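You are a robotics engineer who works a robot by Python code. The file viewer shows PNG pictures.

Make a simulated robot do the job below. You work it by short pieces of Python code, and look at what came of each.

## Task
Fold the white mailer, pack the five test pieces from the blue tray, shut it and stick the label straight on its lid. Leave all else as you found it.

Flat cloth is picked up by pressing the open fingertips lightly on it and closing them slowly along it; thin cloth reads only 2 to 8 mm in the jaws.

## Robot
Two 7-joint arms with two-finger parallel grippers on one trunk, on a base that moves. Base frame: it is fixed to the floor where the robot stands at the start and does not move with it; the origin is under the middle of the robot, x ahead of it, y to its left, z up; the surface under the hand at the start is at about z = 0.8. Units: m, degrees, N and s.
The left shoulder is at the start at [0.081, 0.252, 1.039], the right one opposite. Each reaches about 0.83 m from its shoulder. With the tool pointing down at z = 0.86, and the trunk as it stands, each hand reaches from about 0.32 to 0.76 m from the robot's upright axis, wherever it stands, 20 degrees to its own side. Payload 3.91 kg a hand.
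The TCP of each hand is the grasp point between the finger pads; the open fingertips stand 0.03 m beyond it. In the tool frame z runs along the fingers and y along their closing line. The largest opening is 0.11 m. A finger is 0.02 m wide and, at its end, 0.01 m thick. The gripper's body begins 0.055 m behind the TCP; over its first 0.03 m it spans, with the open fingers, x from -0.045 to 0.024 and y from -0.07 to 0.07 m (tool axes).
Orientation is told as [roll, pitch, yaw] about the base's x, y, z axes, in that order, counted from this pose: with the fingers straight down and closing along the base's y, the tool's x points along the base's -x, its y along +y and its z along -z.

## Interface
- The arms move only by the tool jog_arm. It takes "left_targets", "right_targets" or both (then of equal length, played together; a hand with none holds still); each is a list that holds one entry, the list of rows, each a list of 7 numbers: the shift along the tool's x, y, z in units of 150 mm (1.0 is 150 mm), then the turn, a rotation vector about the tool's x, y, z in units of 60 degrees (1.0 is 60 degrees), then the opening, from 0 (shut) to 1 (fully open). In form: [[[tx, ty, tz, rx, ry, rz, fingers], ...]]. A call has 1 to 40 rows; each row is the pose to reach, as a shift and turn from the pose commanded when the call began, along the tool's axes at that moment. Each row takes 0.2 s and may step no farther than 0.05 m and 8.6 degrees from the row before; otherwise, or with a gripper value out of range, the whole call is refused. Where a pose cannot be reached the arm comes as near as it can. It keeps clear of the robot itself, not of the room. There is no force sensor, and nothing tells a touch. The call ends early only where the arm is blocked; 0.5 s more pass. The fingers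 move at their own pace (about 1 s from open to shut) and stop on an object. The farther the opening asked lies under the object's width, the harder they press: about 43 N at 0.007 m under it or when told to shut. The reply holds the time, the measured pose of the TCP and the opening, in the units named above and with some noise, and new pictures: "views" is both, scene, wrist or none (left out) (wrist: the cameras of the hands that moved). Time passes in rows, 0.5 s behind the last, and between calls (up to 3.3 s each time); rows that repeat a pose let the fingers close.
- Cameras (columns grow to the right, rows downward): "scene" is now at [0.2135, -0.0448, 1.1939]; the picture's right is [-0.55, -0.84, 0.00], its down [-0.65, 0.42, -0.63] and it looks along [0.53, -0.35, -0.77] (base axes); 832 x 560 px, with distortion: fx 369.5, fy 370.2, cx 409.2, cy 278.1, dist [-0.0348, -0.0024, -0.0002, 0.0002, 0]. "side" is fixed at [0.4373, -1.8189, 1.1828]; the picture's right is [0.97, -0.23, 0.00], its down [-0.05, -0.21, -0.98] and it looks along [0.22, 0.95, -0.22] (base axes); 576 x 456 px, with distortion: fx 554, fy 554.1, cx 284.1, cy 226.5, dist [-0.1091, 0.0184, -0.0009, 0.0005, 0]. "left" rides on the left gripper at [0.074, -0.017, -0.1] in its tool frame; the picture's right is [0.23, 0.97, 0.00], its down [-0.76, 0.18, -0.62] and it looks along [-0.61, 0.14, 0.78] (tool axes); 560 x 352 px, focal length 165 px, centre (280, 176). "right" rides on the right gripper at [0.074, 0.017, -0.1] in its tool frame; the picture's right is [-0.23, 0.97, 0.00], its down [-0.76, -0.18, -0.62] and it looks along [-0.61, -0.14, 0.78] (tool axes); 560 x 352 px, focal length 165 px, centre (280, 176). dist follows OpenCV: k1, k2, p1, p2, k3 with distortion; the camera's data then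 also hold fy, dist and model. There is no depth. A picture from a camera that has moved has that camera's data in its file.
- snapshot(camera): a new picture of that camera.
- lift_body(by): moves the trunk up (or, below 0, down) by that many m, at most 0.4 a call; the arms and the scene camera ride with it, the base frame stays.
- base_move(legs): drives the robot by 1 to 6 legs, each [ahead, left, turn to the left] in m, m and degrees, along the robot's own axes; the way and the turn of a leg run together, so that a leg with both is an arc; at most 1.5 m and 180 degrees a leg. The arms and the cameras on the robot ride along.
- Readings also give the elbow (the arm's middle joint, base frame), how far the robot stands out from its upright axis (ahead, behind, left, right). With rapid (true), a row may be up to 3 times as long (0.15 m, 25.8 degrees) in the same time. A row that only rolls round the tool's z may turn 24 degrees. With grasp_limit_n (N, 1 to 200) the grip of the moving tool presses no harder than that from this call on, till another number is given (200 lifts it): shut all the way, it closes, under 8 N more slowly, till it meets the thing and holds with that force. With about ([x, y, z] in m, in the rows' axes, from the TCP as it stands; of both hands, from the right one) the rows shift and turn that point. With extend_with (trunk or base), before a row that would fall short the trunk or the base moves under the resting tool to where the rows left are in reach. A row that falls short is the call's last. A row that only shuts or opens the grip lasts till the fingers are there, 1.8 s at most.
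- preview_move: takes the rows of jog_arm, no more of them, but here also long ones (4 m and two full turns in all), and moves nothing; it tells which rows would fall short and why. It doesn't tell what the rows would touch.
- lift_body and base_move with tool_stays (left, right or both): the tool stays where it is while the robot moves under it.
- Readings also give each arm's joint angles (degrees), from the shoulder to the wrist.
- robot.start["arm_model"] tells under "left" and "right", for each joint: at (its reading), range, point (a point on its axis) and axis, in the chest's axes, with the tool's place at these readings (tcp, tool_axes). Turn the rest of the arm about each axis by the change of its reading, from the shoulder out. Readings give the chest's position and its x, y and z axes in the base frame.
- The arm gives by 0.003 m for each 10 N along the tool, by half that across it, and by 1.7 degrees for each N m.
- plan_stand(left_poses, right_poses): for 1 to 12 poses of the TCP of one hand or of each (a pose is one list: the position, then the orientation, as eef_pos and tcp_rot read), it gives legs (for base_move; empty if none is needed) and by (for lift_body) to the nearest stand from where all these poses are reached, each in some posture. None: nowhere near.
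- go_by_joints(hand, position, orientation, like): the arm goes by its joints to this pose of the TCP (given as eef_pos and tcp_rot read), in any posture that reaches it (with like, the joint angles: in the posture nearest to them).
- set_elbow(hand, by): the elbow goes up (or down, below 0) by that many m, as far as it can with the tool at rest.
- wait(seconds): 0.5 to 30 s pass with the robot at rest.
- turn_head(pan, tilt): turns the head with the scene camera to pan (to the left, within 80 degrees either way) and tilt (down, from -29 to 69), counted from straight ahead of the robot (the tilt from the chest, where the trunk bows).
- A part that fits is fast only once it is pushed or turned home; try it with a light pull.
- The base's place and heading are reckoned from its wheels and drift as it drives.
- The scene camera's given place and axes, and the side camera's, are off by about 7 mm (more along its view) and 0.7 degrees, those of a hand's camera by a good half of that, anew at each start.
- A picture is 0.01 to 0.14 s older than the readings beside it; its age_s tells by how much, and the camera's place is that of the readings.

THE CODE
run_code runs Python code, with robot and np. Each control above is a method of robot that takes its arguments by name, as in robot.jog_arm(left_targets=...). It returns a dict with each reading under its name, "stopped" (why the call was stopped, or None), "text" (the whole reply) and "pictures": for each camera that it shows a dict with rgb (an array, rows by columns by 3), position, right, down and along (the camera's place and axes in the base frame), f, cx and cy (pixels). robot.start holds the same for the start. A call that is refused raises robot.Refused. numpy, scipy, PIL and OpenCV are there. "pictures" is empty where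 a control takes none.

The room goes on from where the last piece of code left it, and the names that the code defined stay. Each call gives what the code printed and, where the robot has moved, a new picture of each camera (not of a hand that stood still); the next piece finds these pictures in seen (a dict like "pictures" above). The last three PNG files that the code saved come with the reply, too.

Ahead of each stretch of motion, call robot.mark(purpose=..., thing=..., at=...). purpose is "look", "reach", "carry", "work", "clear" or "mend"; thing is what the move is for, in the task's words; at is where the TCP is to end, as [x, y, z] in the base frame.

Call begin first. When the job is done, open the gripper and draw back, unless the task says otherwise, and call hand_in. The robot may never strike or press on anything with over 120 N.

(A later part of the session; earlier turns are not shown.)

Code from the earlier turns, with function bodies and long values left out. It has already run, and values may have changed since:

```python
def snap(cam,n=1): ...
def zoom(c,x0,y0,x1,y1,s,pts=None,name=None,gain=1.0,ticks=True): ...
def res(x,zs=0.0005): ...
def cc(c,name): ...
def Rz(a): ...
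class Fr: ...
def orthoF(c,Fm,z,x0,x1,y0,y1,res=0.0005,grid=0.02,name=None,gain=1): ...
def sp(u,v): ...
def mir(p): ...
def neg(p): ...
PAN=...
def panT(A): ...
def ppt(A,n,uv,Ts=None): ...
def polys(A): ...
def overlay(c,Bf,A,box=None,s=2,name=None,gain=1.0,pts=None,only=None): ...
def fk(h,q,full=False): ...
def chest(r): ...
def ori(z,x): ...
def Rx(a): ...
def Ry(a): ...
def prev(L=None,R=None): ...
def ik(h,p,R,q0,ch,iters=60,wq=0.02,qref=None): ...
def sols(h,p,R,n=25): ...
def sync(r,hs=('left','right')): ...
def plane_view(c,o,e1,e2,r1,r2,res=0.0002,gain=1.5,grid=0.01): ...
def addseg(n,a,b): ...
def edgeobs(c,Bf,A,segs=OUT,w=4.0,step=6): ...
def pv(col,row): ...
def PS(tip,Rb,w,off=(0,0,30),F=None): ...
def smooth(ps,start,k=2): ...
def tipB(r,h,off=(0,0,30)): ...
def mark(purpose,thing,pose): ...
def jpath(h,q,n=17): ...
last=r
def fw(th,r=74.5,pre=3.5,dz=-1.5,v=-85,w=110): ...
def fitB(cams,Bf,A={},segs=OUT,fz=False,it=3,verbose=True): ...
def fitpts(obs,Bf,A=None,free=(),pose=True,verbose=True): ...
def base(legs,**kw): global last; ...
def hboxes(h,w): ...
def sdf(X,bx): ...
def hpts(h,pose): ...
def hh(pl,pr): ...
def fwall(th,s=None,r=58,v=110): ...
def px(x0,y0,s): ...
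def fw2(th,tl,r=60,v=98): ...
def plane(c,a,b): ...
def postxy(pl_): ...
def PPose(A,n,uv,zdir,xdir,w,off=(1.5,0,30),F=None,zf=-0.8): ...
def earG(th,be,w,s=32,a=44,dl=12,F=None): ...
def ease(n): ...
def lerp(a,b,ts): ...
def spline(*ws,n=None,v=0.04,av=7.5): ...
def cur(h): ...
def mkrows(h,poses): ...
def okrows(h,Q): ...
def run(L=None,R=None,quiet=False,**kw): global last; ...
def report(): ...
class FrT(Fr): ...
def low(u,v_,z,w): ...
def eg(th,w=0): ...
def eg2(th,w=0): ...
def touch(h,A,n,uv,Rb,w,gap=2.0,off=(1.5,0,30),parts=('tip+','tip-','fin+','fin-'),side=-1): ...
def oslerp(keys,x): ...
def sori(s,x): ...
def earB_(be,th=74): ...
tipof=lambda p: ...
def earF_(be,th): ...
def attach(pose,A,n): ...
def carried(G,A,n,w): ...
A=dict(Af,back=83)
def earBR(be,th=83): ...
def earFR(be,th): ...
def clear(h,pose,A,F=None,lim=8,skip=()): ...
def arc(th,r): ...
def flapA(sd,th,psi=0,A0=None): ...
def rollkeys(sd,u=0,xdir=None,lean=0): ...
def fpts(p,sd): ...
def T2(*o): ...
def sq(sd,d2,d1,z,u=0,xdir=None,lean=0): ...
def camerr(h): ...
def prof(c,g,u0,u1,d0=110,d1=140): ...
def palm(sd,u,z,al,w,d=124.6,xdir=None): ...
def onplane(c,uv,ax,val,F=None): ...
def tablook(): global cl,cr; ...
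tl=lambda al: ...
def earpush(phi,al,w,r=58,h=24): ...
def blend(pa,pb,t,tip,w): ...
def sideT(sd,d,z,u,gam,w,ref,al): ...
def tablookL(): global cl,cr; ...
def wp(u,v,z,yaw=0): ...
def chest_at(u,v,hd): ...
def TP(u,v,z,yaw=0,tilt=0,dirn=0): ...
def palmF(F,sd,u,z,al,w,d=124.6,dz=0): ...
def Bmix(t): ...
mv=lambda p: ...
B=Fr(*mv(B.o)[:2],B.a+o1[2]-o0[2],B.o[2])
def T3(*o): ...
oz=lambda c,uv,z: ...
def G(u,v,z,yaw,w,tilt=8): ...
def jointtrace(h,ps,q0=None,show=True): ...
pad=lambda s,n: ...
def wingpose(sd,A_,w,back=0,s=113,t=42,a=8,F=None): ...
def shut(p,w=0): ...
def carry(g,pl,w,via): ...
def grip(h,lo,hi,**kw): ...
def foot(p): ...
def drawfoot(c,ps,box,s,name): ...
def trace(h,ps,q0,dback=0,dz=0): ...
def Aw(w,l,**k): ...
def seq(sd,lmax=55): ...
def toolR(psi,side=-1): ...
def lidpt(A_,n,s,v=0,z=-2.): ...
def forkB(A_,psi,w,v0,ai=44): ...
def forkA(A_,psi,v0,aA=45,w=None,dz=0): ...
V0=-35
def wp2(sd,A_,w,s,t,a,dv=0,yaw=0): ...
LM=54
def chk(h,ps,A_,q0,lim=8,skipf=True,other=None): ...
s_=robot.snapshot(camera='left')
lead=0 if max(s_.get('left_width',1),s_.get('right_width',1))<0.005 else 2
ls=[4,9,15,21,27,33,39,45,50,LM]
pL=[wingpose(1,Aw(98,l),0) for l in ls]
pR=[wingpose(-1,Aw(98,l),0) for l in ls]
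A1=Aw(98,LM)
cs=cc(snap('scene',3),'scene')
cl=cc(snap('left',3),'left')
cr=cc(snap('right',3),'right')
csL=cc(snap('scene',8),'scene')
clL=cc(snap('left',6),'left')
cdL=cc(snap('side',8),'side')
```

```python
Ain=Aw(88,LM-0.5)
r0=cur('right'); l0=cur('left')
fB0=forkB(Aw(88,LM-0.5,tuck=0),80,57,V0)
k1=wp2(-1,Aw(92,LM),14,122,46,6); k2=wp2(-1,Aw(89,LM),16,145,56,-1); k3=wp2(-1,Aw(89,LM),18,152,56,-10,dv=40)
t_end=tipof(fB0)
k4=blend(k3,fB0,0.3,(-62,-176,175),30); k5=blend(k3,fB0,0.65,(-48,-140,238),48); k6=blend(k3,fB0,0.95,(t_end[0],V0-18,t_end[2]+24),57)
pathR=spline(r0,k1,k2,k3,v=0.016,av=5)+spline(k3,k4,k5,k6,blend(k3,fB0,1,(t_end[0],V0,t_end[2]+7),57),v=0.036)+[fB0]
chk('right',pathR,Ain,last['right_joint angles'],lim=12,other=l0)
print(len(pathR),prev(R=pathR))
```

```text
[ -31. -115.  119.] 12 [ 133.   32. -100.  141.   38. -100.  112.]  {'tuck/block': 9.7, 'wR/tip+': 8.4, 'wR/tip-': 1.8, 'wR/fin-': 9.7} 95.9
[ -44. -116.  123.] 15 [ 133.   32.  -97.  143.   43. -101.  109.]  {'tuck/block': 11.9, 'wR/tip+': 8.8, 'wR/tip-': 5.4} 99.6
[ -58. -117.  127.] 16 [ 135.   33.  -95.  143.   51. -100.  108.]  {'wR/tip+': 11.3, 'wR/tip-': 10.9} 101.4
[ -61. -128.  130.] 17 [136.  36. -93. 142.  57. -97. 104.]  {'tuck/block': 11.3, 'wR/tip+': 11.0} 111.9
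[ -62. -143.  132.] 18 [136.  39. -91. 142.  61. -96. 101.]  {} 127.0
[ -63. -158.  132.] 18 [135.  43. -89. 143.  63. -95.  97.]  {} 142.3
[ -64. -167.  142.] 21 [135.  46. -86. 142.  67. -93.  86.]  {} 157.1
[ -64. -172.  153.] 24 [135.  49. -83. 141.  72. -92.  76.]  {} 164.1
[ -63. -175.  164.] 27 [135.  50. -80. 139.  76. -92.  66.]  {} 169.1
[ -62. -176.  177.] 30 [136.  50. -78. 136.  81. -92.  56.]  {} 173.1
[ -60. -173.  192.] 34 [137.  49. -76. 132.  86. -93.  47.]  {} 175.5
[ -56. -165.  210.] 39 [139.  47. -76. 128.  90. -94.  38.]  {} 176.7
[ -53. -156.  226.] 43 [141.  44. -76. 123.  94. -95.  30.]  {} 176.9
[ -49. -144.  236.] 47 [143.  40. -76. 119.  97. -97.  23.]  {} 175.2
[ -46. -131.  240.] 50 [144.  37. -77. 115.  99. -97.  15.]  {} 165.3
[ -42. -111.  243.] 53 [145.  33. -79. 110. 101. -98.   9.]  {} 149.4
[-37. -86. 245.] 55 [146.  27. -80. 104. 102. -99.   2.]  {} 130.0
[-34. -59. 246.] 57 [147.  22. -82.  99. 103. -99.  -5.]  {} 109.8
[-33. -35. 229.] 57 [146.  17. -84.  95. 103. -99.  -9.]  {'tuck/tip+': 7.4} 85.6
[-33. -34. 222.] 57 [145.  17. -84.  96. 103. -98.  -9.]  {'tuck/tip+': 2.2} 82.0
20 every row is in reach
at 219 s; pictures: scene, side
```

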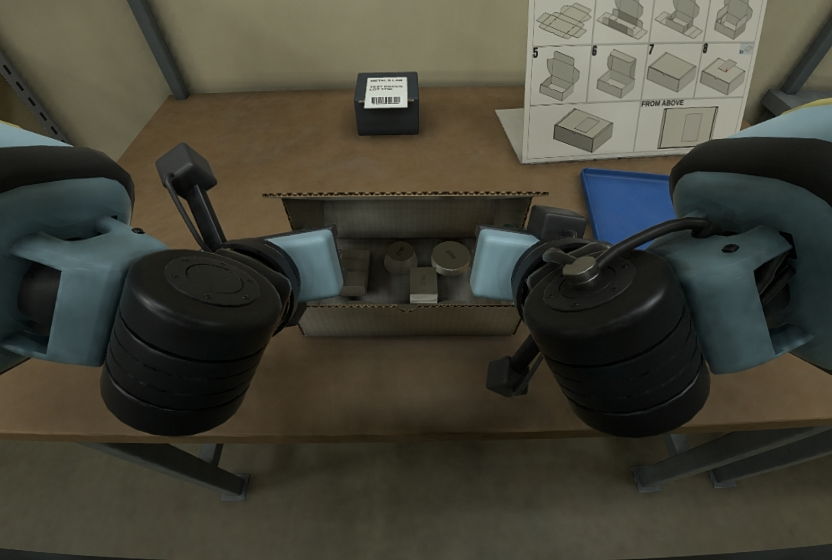

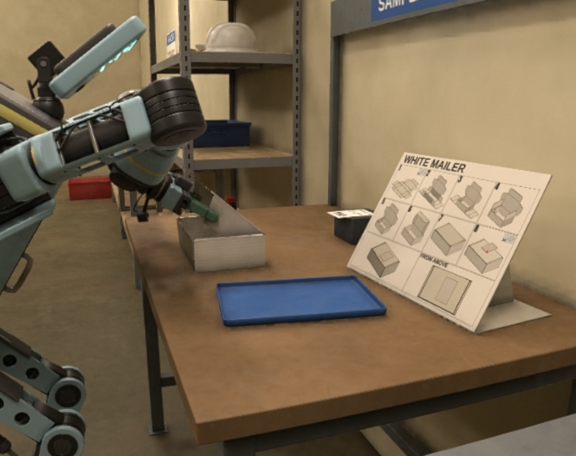

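```python
mark('clear','right lid wing',k3)
r=run(R=[shut(r0,14)],quiet=True,grasp_limit_n=200)
pathR[0]=shut(pathR[0],14)
mark('reach','tuck flap of the lid',fB0)
r=run(R=pathR)
cs=cc(snap('scene',3),'scene'); cd=cc(snap('side',4),'side'); cr=cc(snap('right',3),'right')
Ax={**Ain,'wL':98}
overlay(cs,B,Ax,box=(200,50,620,400),s=3,name='a.png'); overlay(cd,B,Ax,box=(150,140,290,290),s=6,name='b.png'); overlay(cr,B,Ax,s=2,name='c.png')
```

```text
t 223.6 left tip [-27.2 108.9 118.6] err [-0.7 -2.   3.6] [-0.3  0.4  0.1] w 0.0027 q [ 146.   29. -114.  141. -140.   91.  127.]
t 223.6 right tip [-35.3 -32.2 222.6] err [-2.4  1.4  0.9] [-0.1 -0.2 -0.1] w 0.057 q [148.  17. -88.  97. 105. -95.  -9.]
at 224 s; pictures: scene, right, side, a.png, b.png, c.png
```

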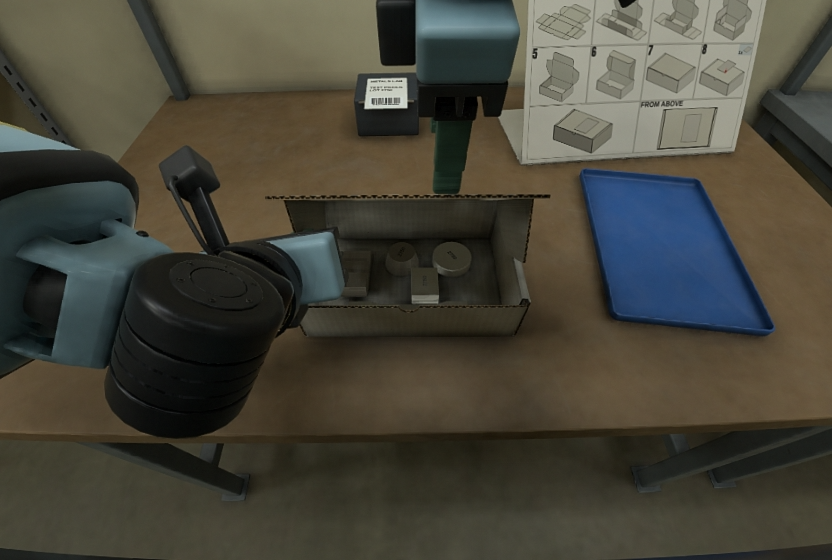

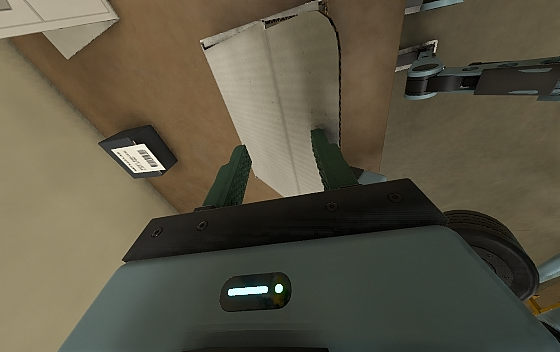

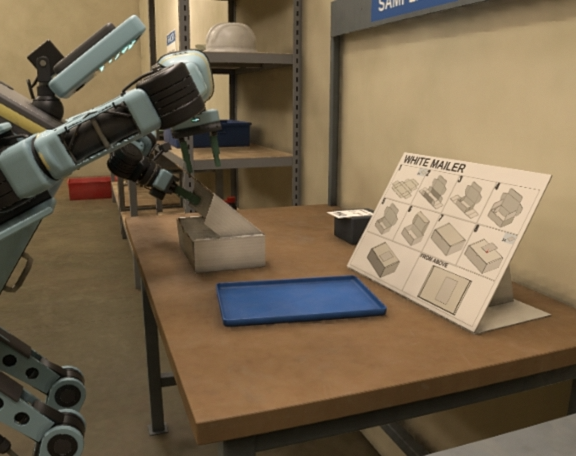

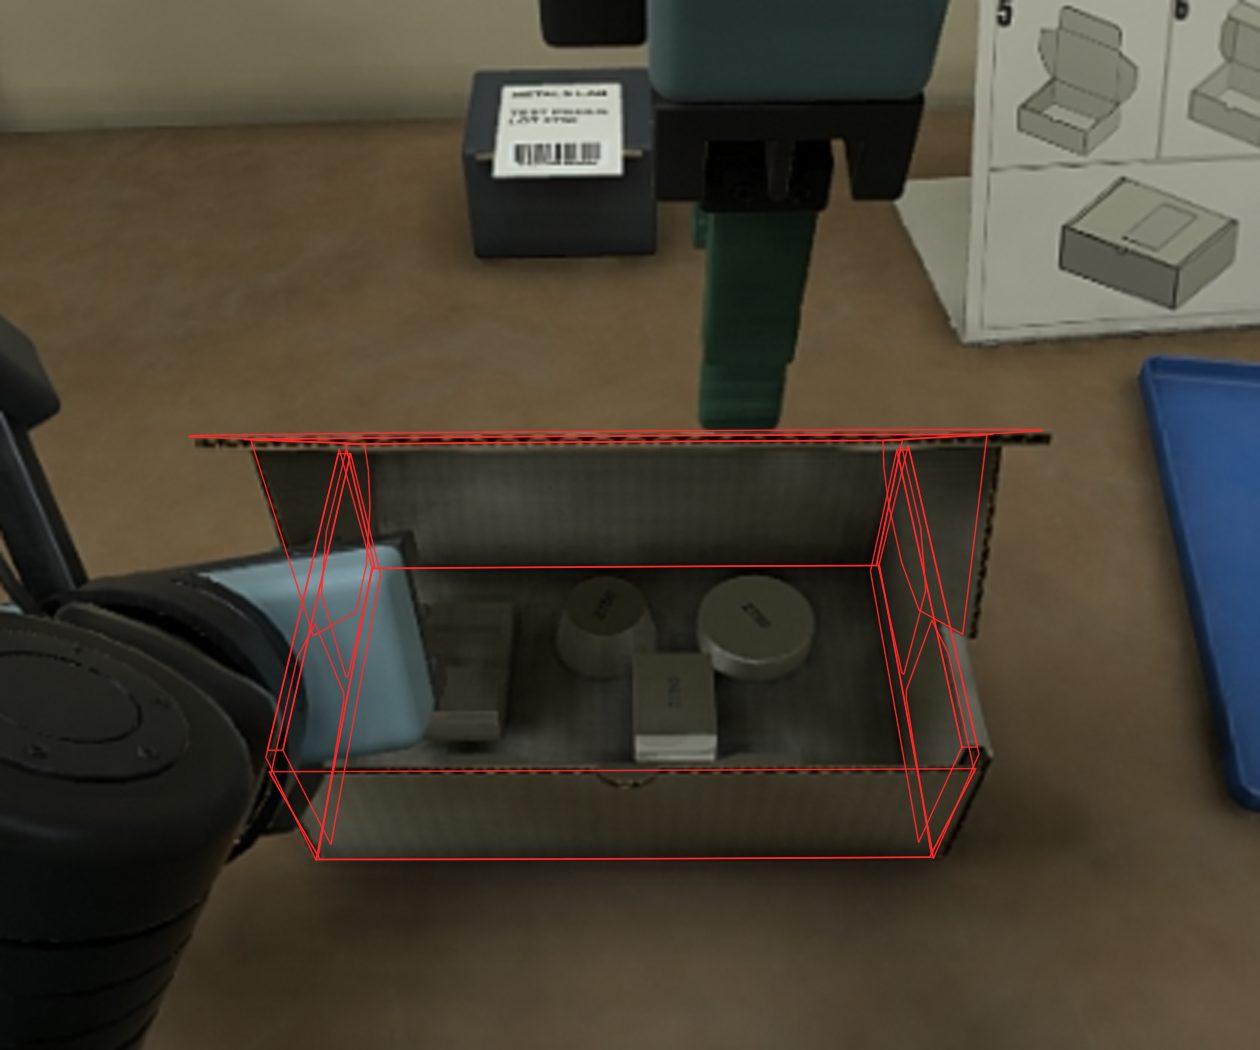

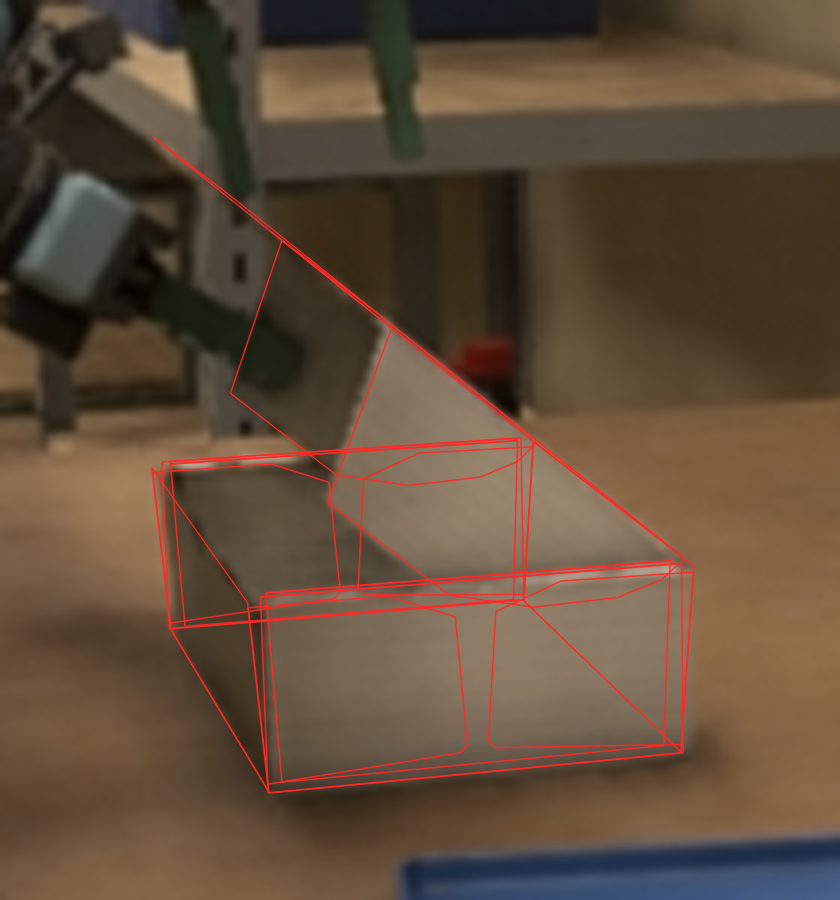

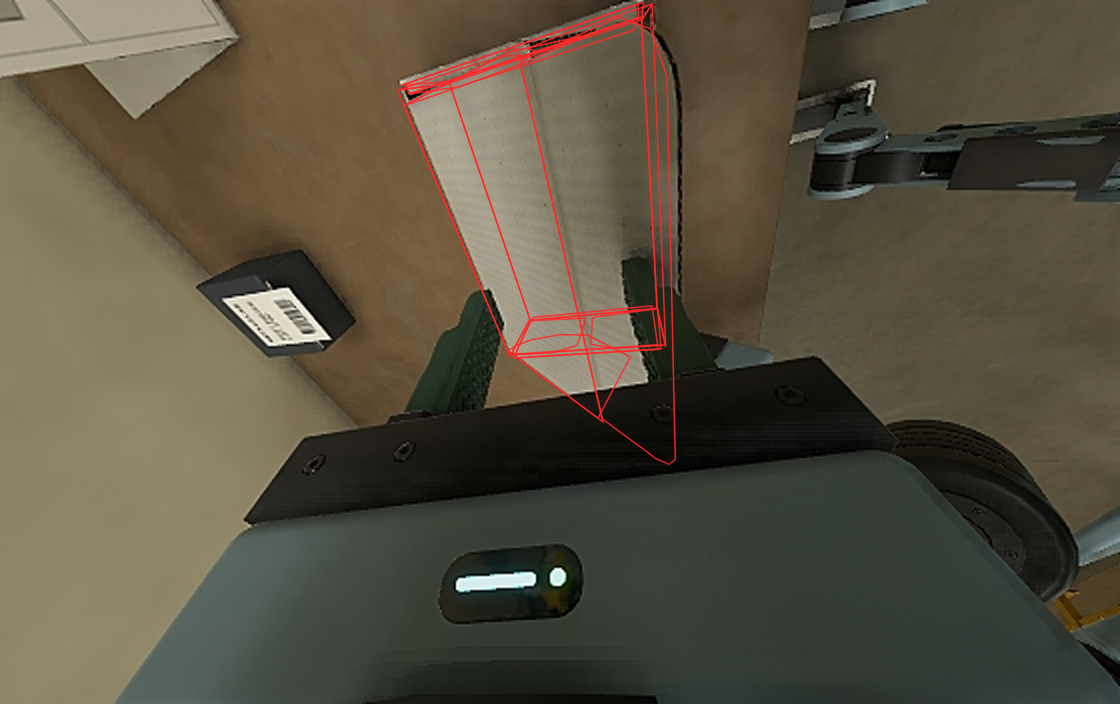

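```python
crL=cc(snap('right',6),'right')
zoom(crL,190,0,360,200,5,name='a.png',gain=1.0)
im=crL['rgb'].astype(float).mean(2)
for y in (40,60,80,100,120): print(y,np.round(im[y,255:300]).astype(int))
```

```text
40 [123 125 125 126 124 124 123 117 110 109 116 100  98 104 110 111 111 111 111 111 114 111 110 109 108 108 106 106 106 105 104 102 104 100  98  98  95
  93  92  90  89  88  88  87  86]
60 [133 134 133 132 131 128 129 127 128 124 126 125 121 114 109 103 102 106 110 112 113 112 110 109 107 108 107 106 107 108 108 109 108 110 110 108 107
 104 104 103 101  99  97  91  93]
80 [136 140 137 142 136 134 133 129 131 132 128 126 127 125 124 126 120 116 111 103 102 107 113 117 115 114 112 110 112 113 116 112 107 108 110 109 107
 107 108 105 105 107 103 101 100]
100 [144 143 143 143 141 139 140 135 138 134 135 133 131 129 129 126 125 124 124 126 120 117 110 106  94 105 109 113 111 111 110 109 110 107 107 104 109
 102 107 101 104 102 102 100  99]
120 [154 154 153 154 151 152 148 147 143 144 140 138 137 138 135 133 133 132 133 134 136 131 131 133 125 129 116 110 102 107 111 118 121 118 120 116 116
 117 115 114 112 113 109 106 108]
at 224 s; pictures: a.png
```

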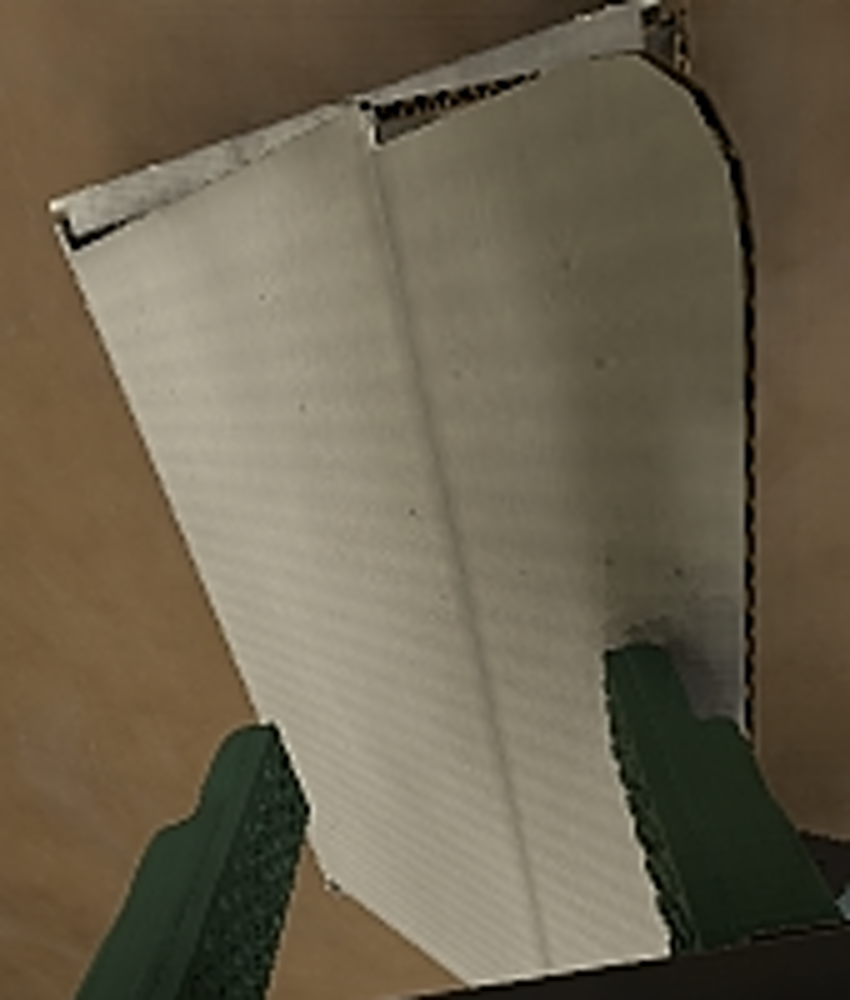

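```python
def onpanel(c,uv,A_,n='lid',z=-2.3):
    R_,t_=panT(A_)[n]; o=B.l(np.array(c['position']))*1000; X=onplane(c,uv,2,0.); d=X-o
    o2=R_.T@(o-t_*1000); d2=R_.T@d; return o2+d2*(z-o2[2])/d2[2]
fz=px(190,0,5)
for l in (53.5,54.2,55):
    A_=Aw(88,l)
    print(l,'crease',[onpanel(crL,q,A_).round(1) for q in [(266.3,40),(270.6,60),(274.6,80),(278.9,100),(283,120),fz(545,950)]],'\n  tip',[onpanel(crL,fz(*q),A_).round(1) for q in [(742,300),(744,500),(745,700)]],'\n  hinge',[onpanel(crL,fz(*q),A_).round(1) for q in [(76,270),(200,580),(326,880)]])
fs=px(200,50,3)
print([oz(cs,fs(*q),z) for q,z in [((942,858),-1.6),((300,812),30),((991,752),78),((622,769),75)]])
```

```text
53.5 crease [array([ 323.5, -104.7,   -2.3]), array([323.4, -91.5,  -2.3]), array([322.9, -76.6,  -2.3]), array([322.8, -59.5,  -2.3]), array([322.4, -39.8,  -2.3]), array([323.2,  60.3,  -2.3])] 
  tip [array([388.9, -85.6,  -2.3]), array([388.9, -63.5,  -2.3]), array([388.9, -34. ,  -2.3])] 
  hinge [array([ 174.1, -112.9,   -2.3]), array([170.2, -25.3,  -2.3]), array([171.8, 109.4,  -2.3])]
54.2 crease [array([ 320.6, -104.8,   -2.3]), array([320.6, -91.3,  -2.3]), array([320.1, -76.1,  -2.3]), array([320. , -58.7,  -2.3]), array([319.5, -38.6,  -2.3]), array([320.3,  63.6,  -2.3])] 
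  tip [array([386.8, -85.2,  -2.3]), array([386.9, -62.4,  -2.3]), array([386.8, -32.1,  -2.3])] 
  hinge [array([ 173.5, -112.9,   -2.3]), array([169.7, -25.2,  -2.3]), array([171.2, 109.7,  -2.3])]
55 crease [array([ 317.6, -104.9,   -2.3]), array([317.5, -91.2,  -2.3]), array([317. , -75.6,  -2.3]), array([316.9, -57.8,  -2.3]), array([316.4, -37.2,  -2.3]), array([317.3,  67.2,  -2.3])] 
  tip [array([384.5, -84.7,  -2.3]), array([384.6, -61.2,  -2.3]), array([384.5, -29.9,  -2.3])] 
  hinge [array([ 172.8, -112.9,   -2.3]), array([169.2, -25. ,  -2.3]), array([170.7, 110.2,  -2.3])]
[array([ -81.3, -130.7,   -1.6]), array([-77. , 126.5,  30. ]), array([ -82.4, -130.5,   78. ]), array([-86.7,  -0.4,  75. ])]
at 224 s; pictures: none, as the robot has not moved
```

```python
l0=cur('left')
outL=[shut(l0,14)]+spline(shut(l0,14),wp2(1,Aw(92,LM),14,122,52,1),wp2(1,Aw(90,LM),16,139,67,-10),wp2(1,Aw(90,LM),16,146,70,-19,dv=35),wp2(1,Aw(90,LM),16,140,60,-32,dv=85),v=0.02,av=5.5)
SC=316.5
PAN['lid']=('back',(156.5,0),(0,-1),[(156.5,-116),(SC,-116),(SC,116),(156.5,116)])
PAN['tuck']=('lid',(SC,0),(0,-1),[(SC,-112),(368,-112),(379,-107),(384,-96),(384,96),(379,107),(368,112),(SC,112)])
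def Ae(e,tuck=0,back=87.5): return {**A,'wL':88,'wR':88,'back':back,'lid':180-back-e,'tuck':tuck}
def forkB(A_,psi,w,v0,ai=42):
    Rb=toolR(psi); y=Rb[:,1]
    delta=(180-A_['back']-A_['lid'])-A_.get('tuck',0)
    P=lidpt(A_,'tuck',SC+ai+10,v0,-2.3)-10*y if delta>psi-90 else lidpt(A_,'tuck',SC+ai,v0,-2.3)
    return PS(P-y*w/2,Rb,w,off=(1.5,0,30))
def forkA(A_,psi,v0,aA=45,w=None,dz=0):
    Rb=toolR(psi); y=Rb[:,1]; P=lidpt(A_,'lid',SC-aA,v0,-2.3)
    if w is None:
        T0=lidpt(A_,'tuck',SC,v0,-2.3); n=panT(A_)['tuck'][0][:,2]; w=((T0-P)@n)/(y@n)
    return PS(P+y*w/2+[0,0,dz],Rb,w,off=(1.5,0,30))
E0=40.4
phs=[3,12,24,36,48,60,72,83,93,101,106]
fold=[forkB(Ae(E0,ph),80,57 if ph<80 else 53,V0) for ph in phs]
print(tipof(cur('right')).round(1),[tipof(p).round(1) for p in fold], forkA(Ae(E0,106),80,V0)[2]*110, tipof(forkA(Ae(E0,106),80,V0)).round(1))
for p,ph in zip(fold,phs): print(ph,clear('right',p,Ae(E0,ph),lim=6))
n0=len(outL)-2
L_=outL; R_=[cur('right')]*n0+fold
print(len(outL),prev(L=L_+[L_[-1]]*(len(R_)-len(L_)),R=R_))
overlay(crL,B,Ae(E0),s=2,name='a.png',only=('lid','tuck','front'))
```

```text
[-33.  -33.5 221.7] [array([-39.1, -33.5, 218.7]), array([-43.8, -33.5, 212.1]), array([-48.4, -33.5, 202.2]), array([-50.8, -33.5, 191.6]), array([-51. , -33.5, 180.7]), array([-49.3, -33.5, 171.7]), array([-46. , -33.5, 163.5]), array([-43.5, -33.5, 156.5]), array([-38.3, -33.5, 151.3]), array([-33.6, -33.5, 147.8]), array([-30.4, -33.5, 145.9])] 55.98107694515531 [-28.9 -33.5 146.4]
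3 {'tuck/tip+': 2.4}
12 {'tuck/tip+': 2.4}
24 {'tuck/tip+': 2.4}
36 {'tuck/tip+': 2.4}
48 {'tuck/tip+': 2.4}
60 {'tuck/tip+': 2.4}
72 {'lid/tip-': 4.8, 'tuck/tip+': 2.4}
83 {'lid/tip-': 0.4, 'tuck/tip+': 2.4}
93 {'lid/tip-': 0.2, 'tuck/tip+': 2.4}
101 {'lid/tip-': -0.2, 'tuck/tip+': 2.4}
106 {'lid/tip-': 1.3, 'tuck/tip+': 2.4}
10 every row is in reach
at 224 s; pictures: scene, side, a.png
```

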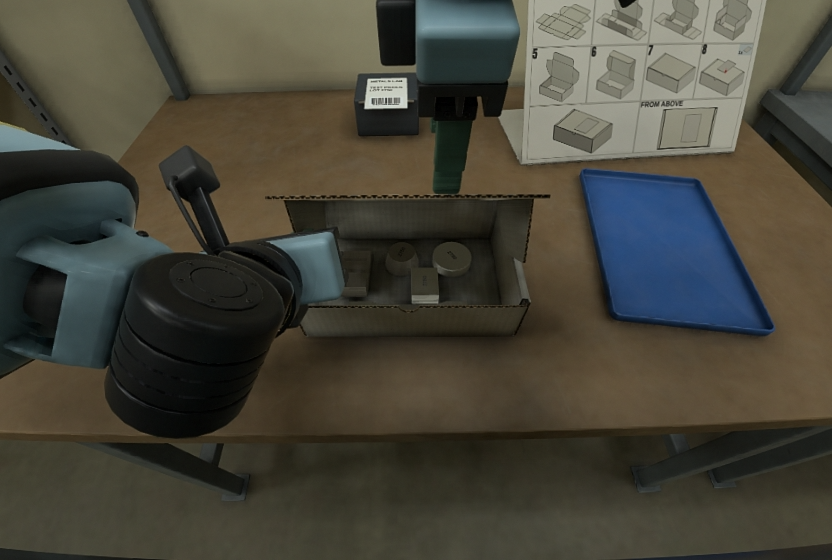

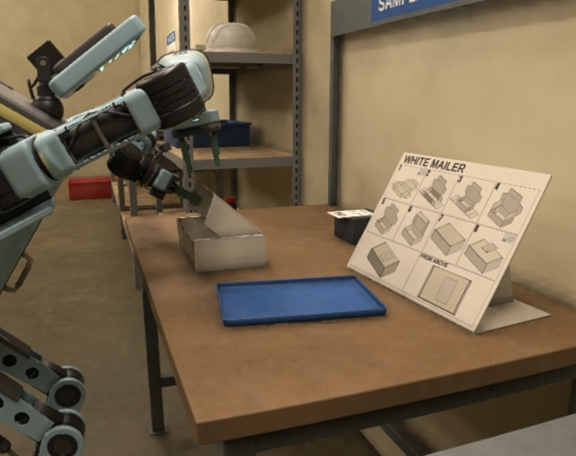

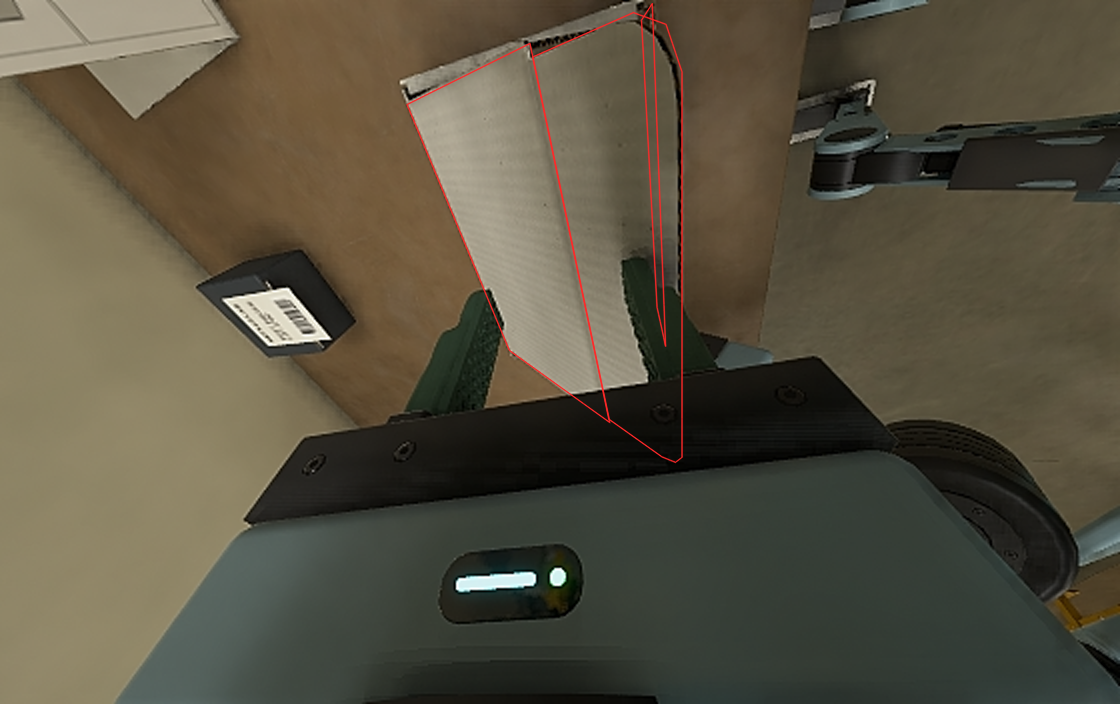

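```python
mark('clear','left lid wing',outL[-1])
r=run(L=outL,grasp_limit_n=200)
cs=cc(snap('scene',3),'scene'); cd=cc(snap('side',4),'side'); cr=cc(snap('right',3),'right')
Ax=Ae(E0)
overlay(cs,B,Ax,box=(200,50,620,400),s=3,name='a.png'); overlay(cd,B,Ax,box=(150,140,290,290),s=6,name='b.png'); overlay(cr,B,Ax,s=2,name='c.png',only=('lid','tuck','front'))
```

```text
t 226.2 left tip [-58.8 198.9 123.1] err [ 0.9 -2.7  3.5] [-0.8  0.3 -0. ] w 0.0157 q [ 150.   52. -104.  129.  -89.   81.   76.]
t 226.2 right tip [-35.  -32.  222.7] err [-2.1  1.6  1. ] [-0.1 -0.2  0.1] w 0.0569 q [148.  17. -88.  96. 105. -95. -10.]
at 226 s; pictures: scene, left, side, a.png, b.png, c.png
```

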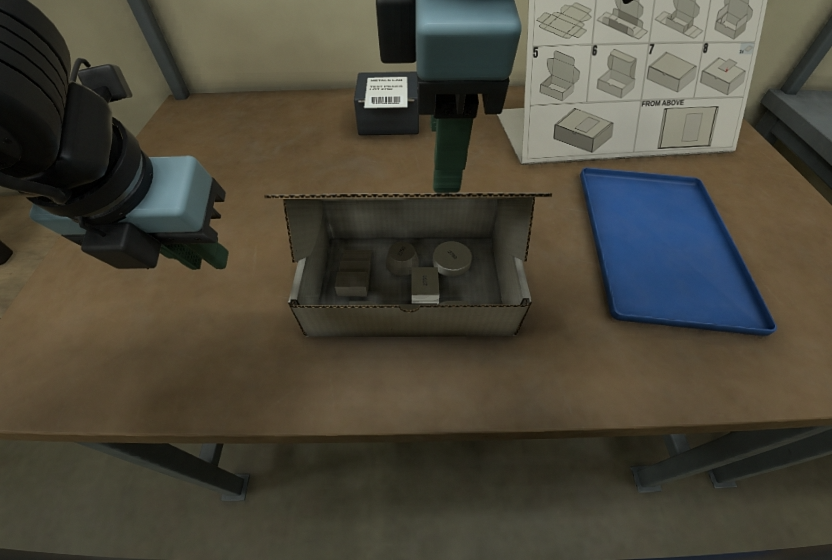

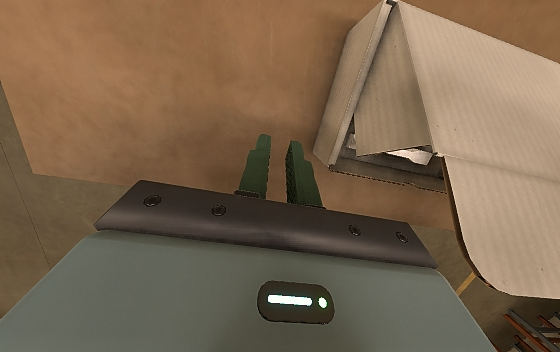

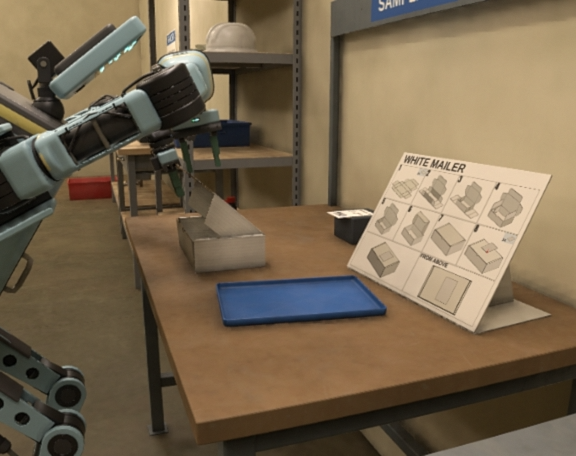

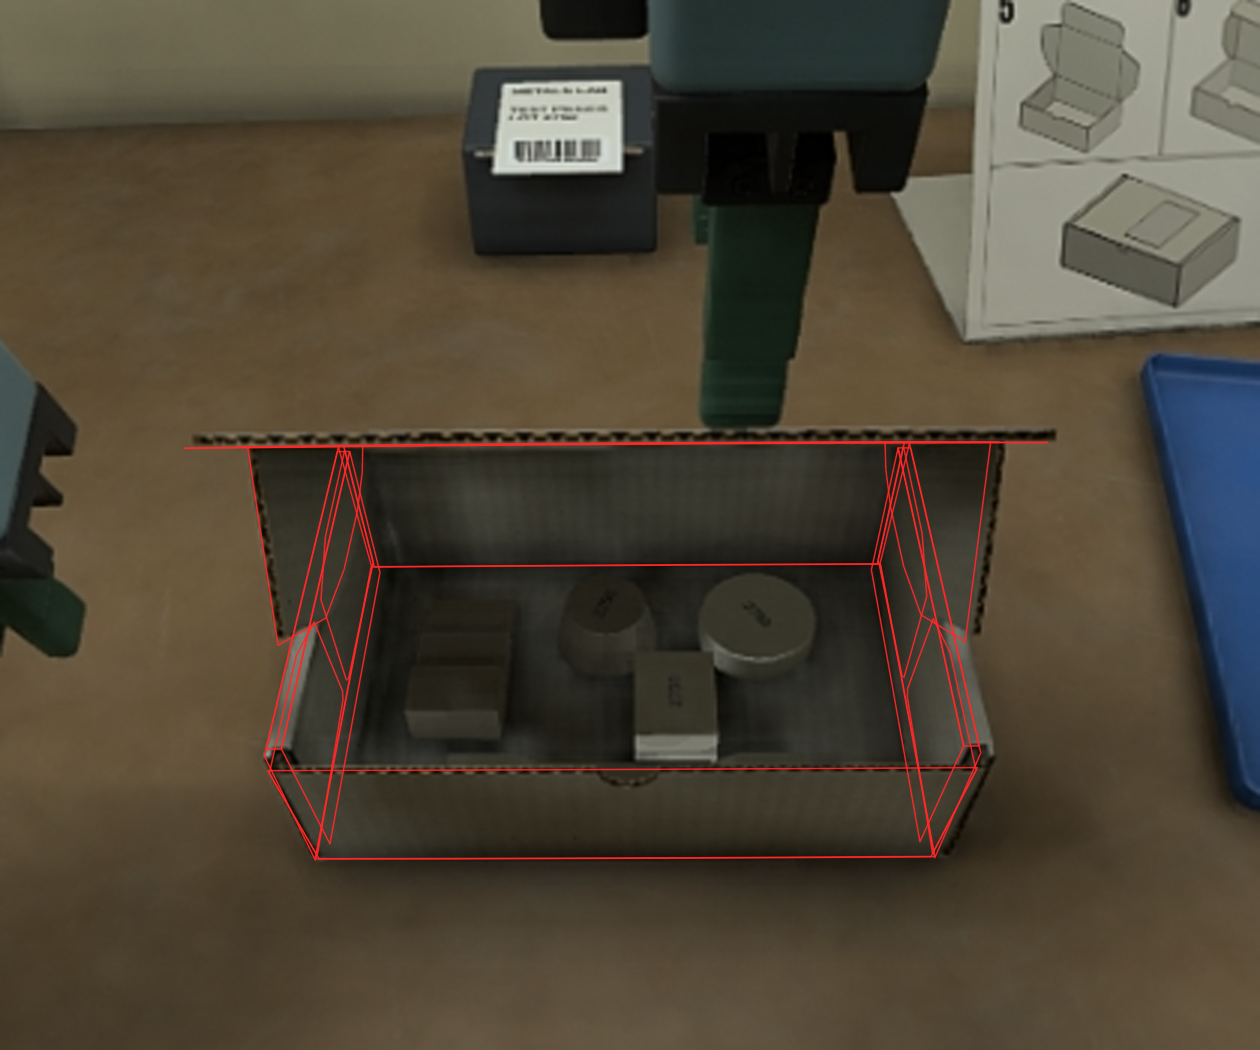

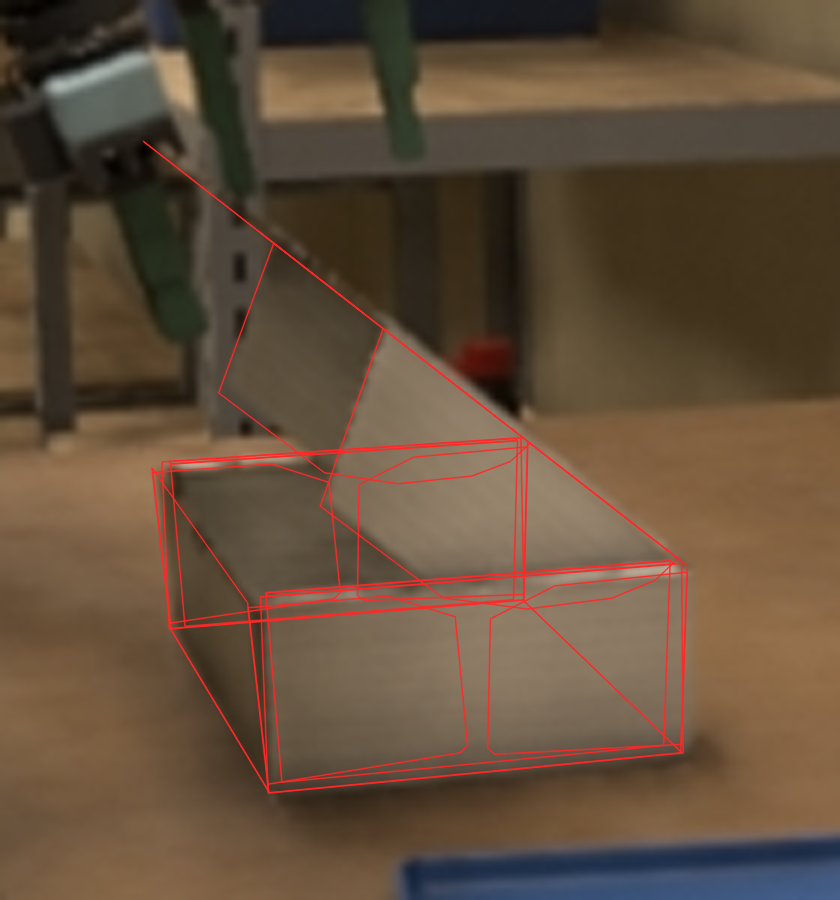

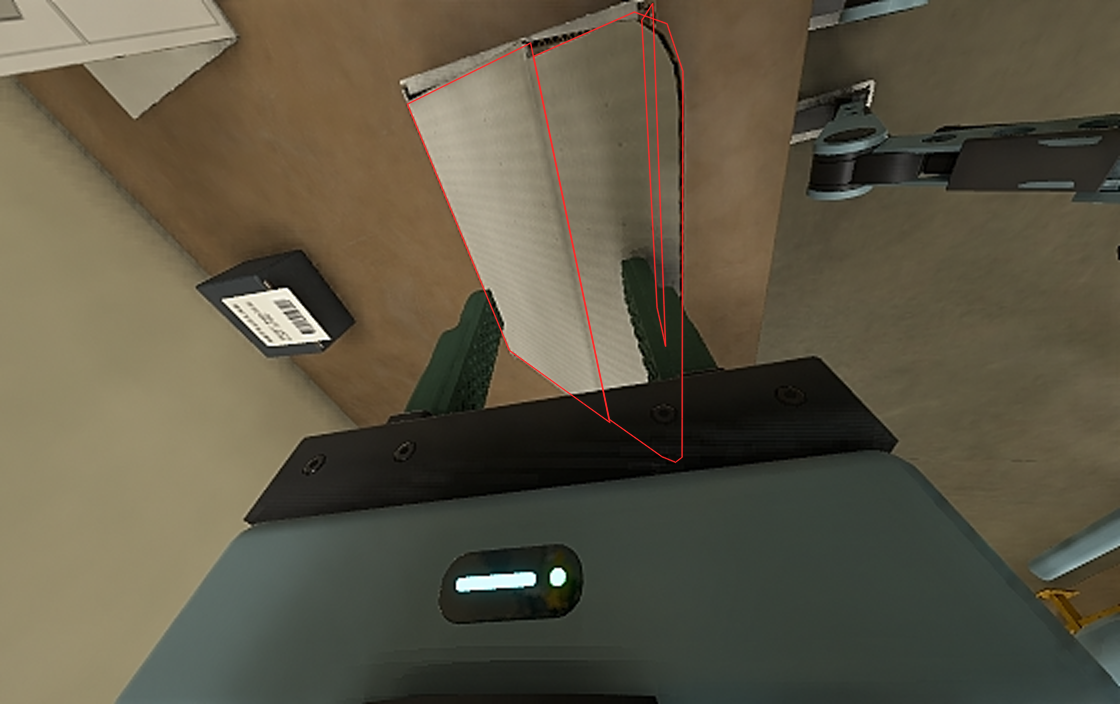

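```python
E0=40.8
fold=[forkB(Ae(E0,ph),80,57,V0) for ph in phs]
mark('work','tuck flap of the lid',fold[-1])
r=run(R=fold)
cs=cc(snap('scene',3),'scene'); cd=cc(snap('side',4),'side'); cr=cc(snap('right',3),'right'); cl=cc(snap('left',3),'left')
Ax=Ae(E0,106)
overlay(cl,B,Ax,s=2,name='a.png',only=('lid','tuck','front','wL')); overlay(cd,B,Ax,box=(150,140,290,290),s=6,name='b.png'); overlay(cr,B,Ax,s=2,name='c.png',only=('lid','tuck','front'))
```

```text
t 228.7 left tip [-58.9 198.7 123.3] err [ 0.7 -3.   3.7] [-0.6  0.4  0. ] w 0.0157 q [ 150.   52. -104.  129.  -89.   81.   76.]
t 228.7 right tip [-27.9 -31.9 146.7] err [ 0.1  1.7 -0.5] [-0.2  0.  -0.1] w 0.0569 q [142.  18. -92. 102.  98. -89.  -7.]
at 229 s; pictures: scene, right, side, a.png, b.png, c.png
```

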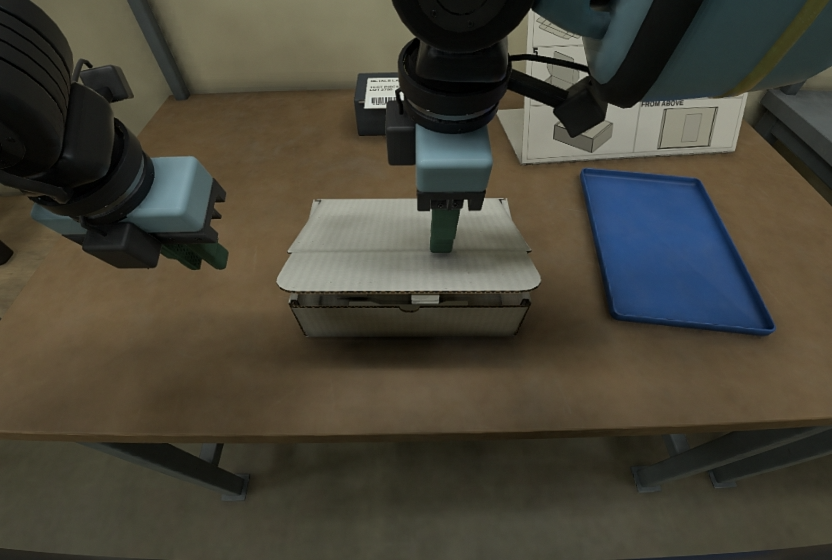

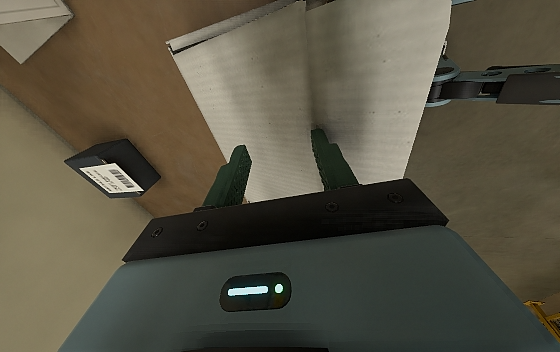

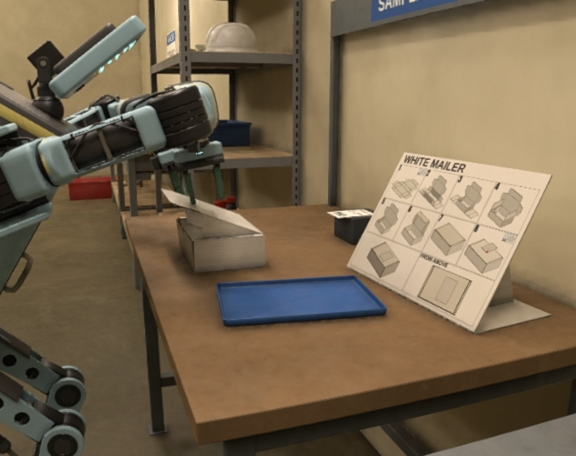

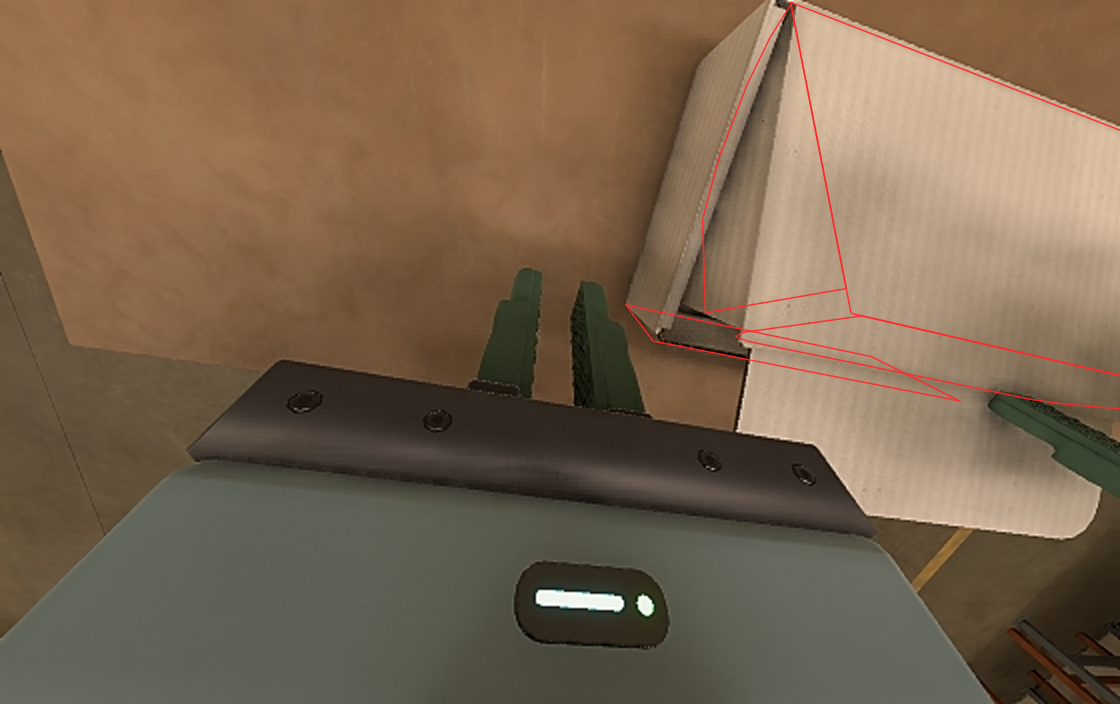

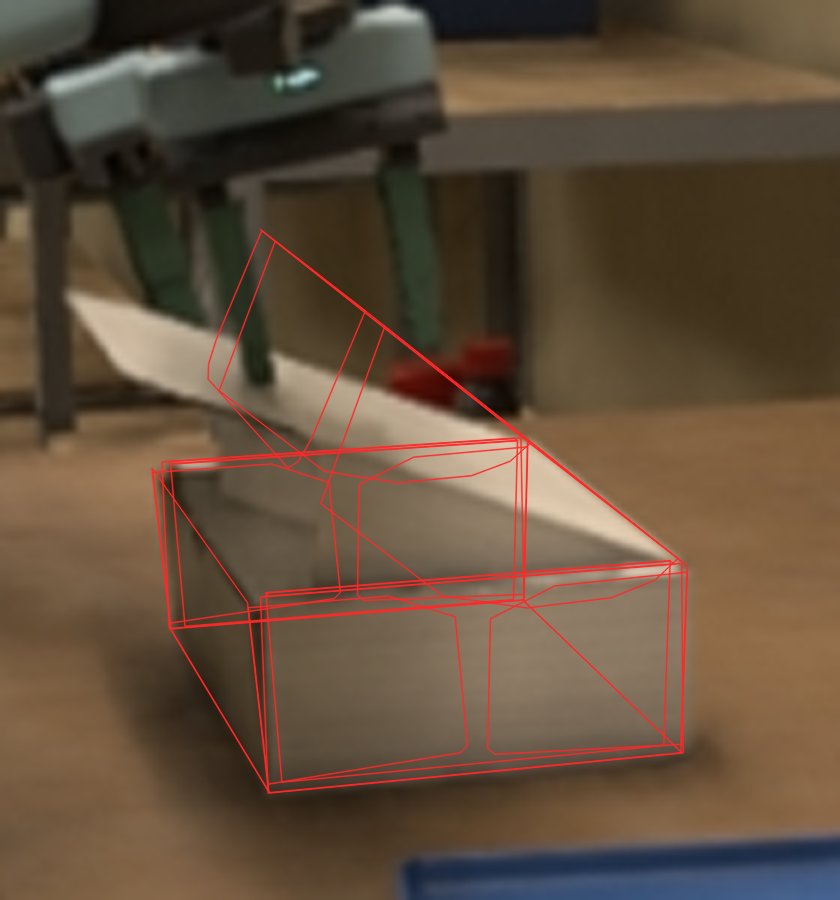

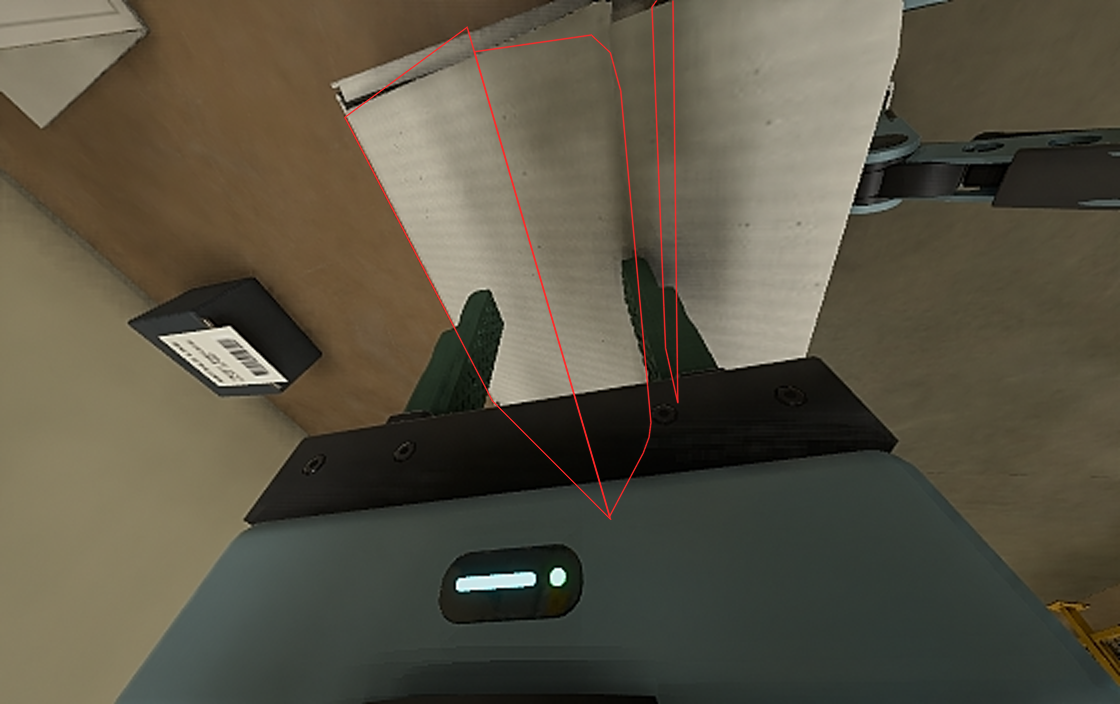

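```python
cs=cc(snap('scene',6),'scene'); cl=cc(snap('left',6),'left'); cr=cc(snap('right',4),'right'); cd=cc(snap('side',6),'side')
zoom(cs,265,185,555,345,5,name='a.png'); zoom(cl,300,0,560,280,4,name='b.png')
```

```text
at 229 s; pictures: a.png, b.png
```

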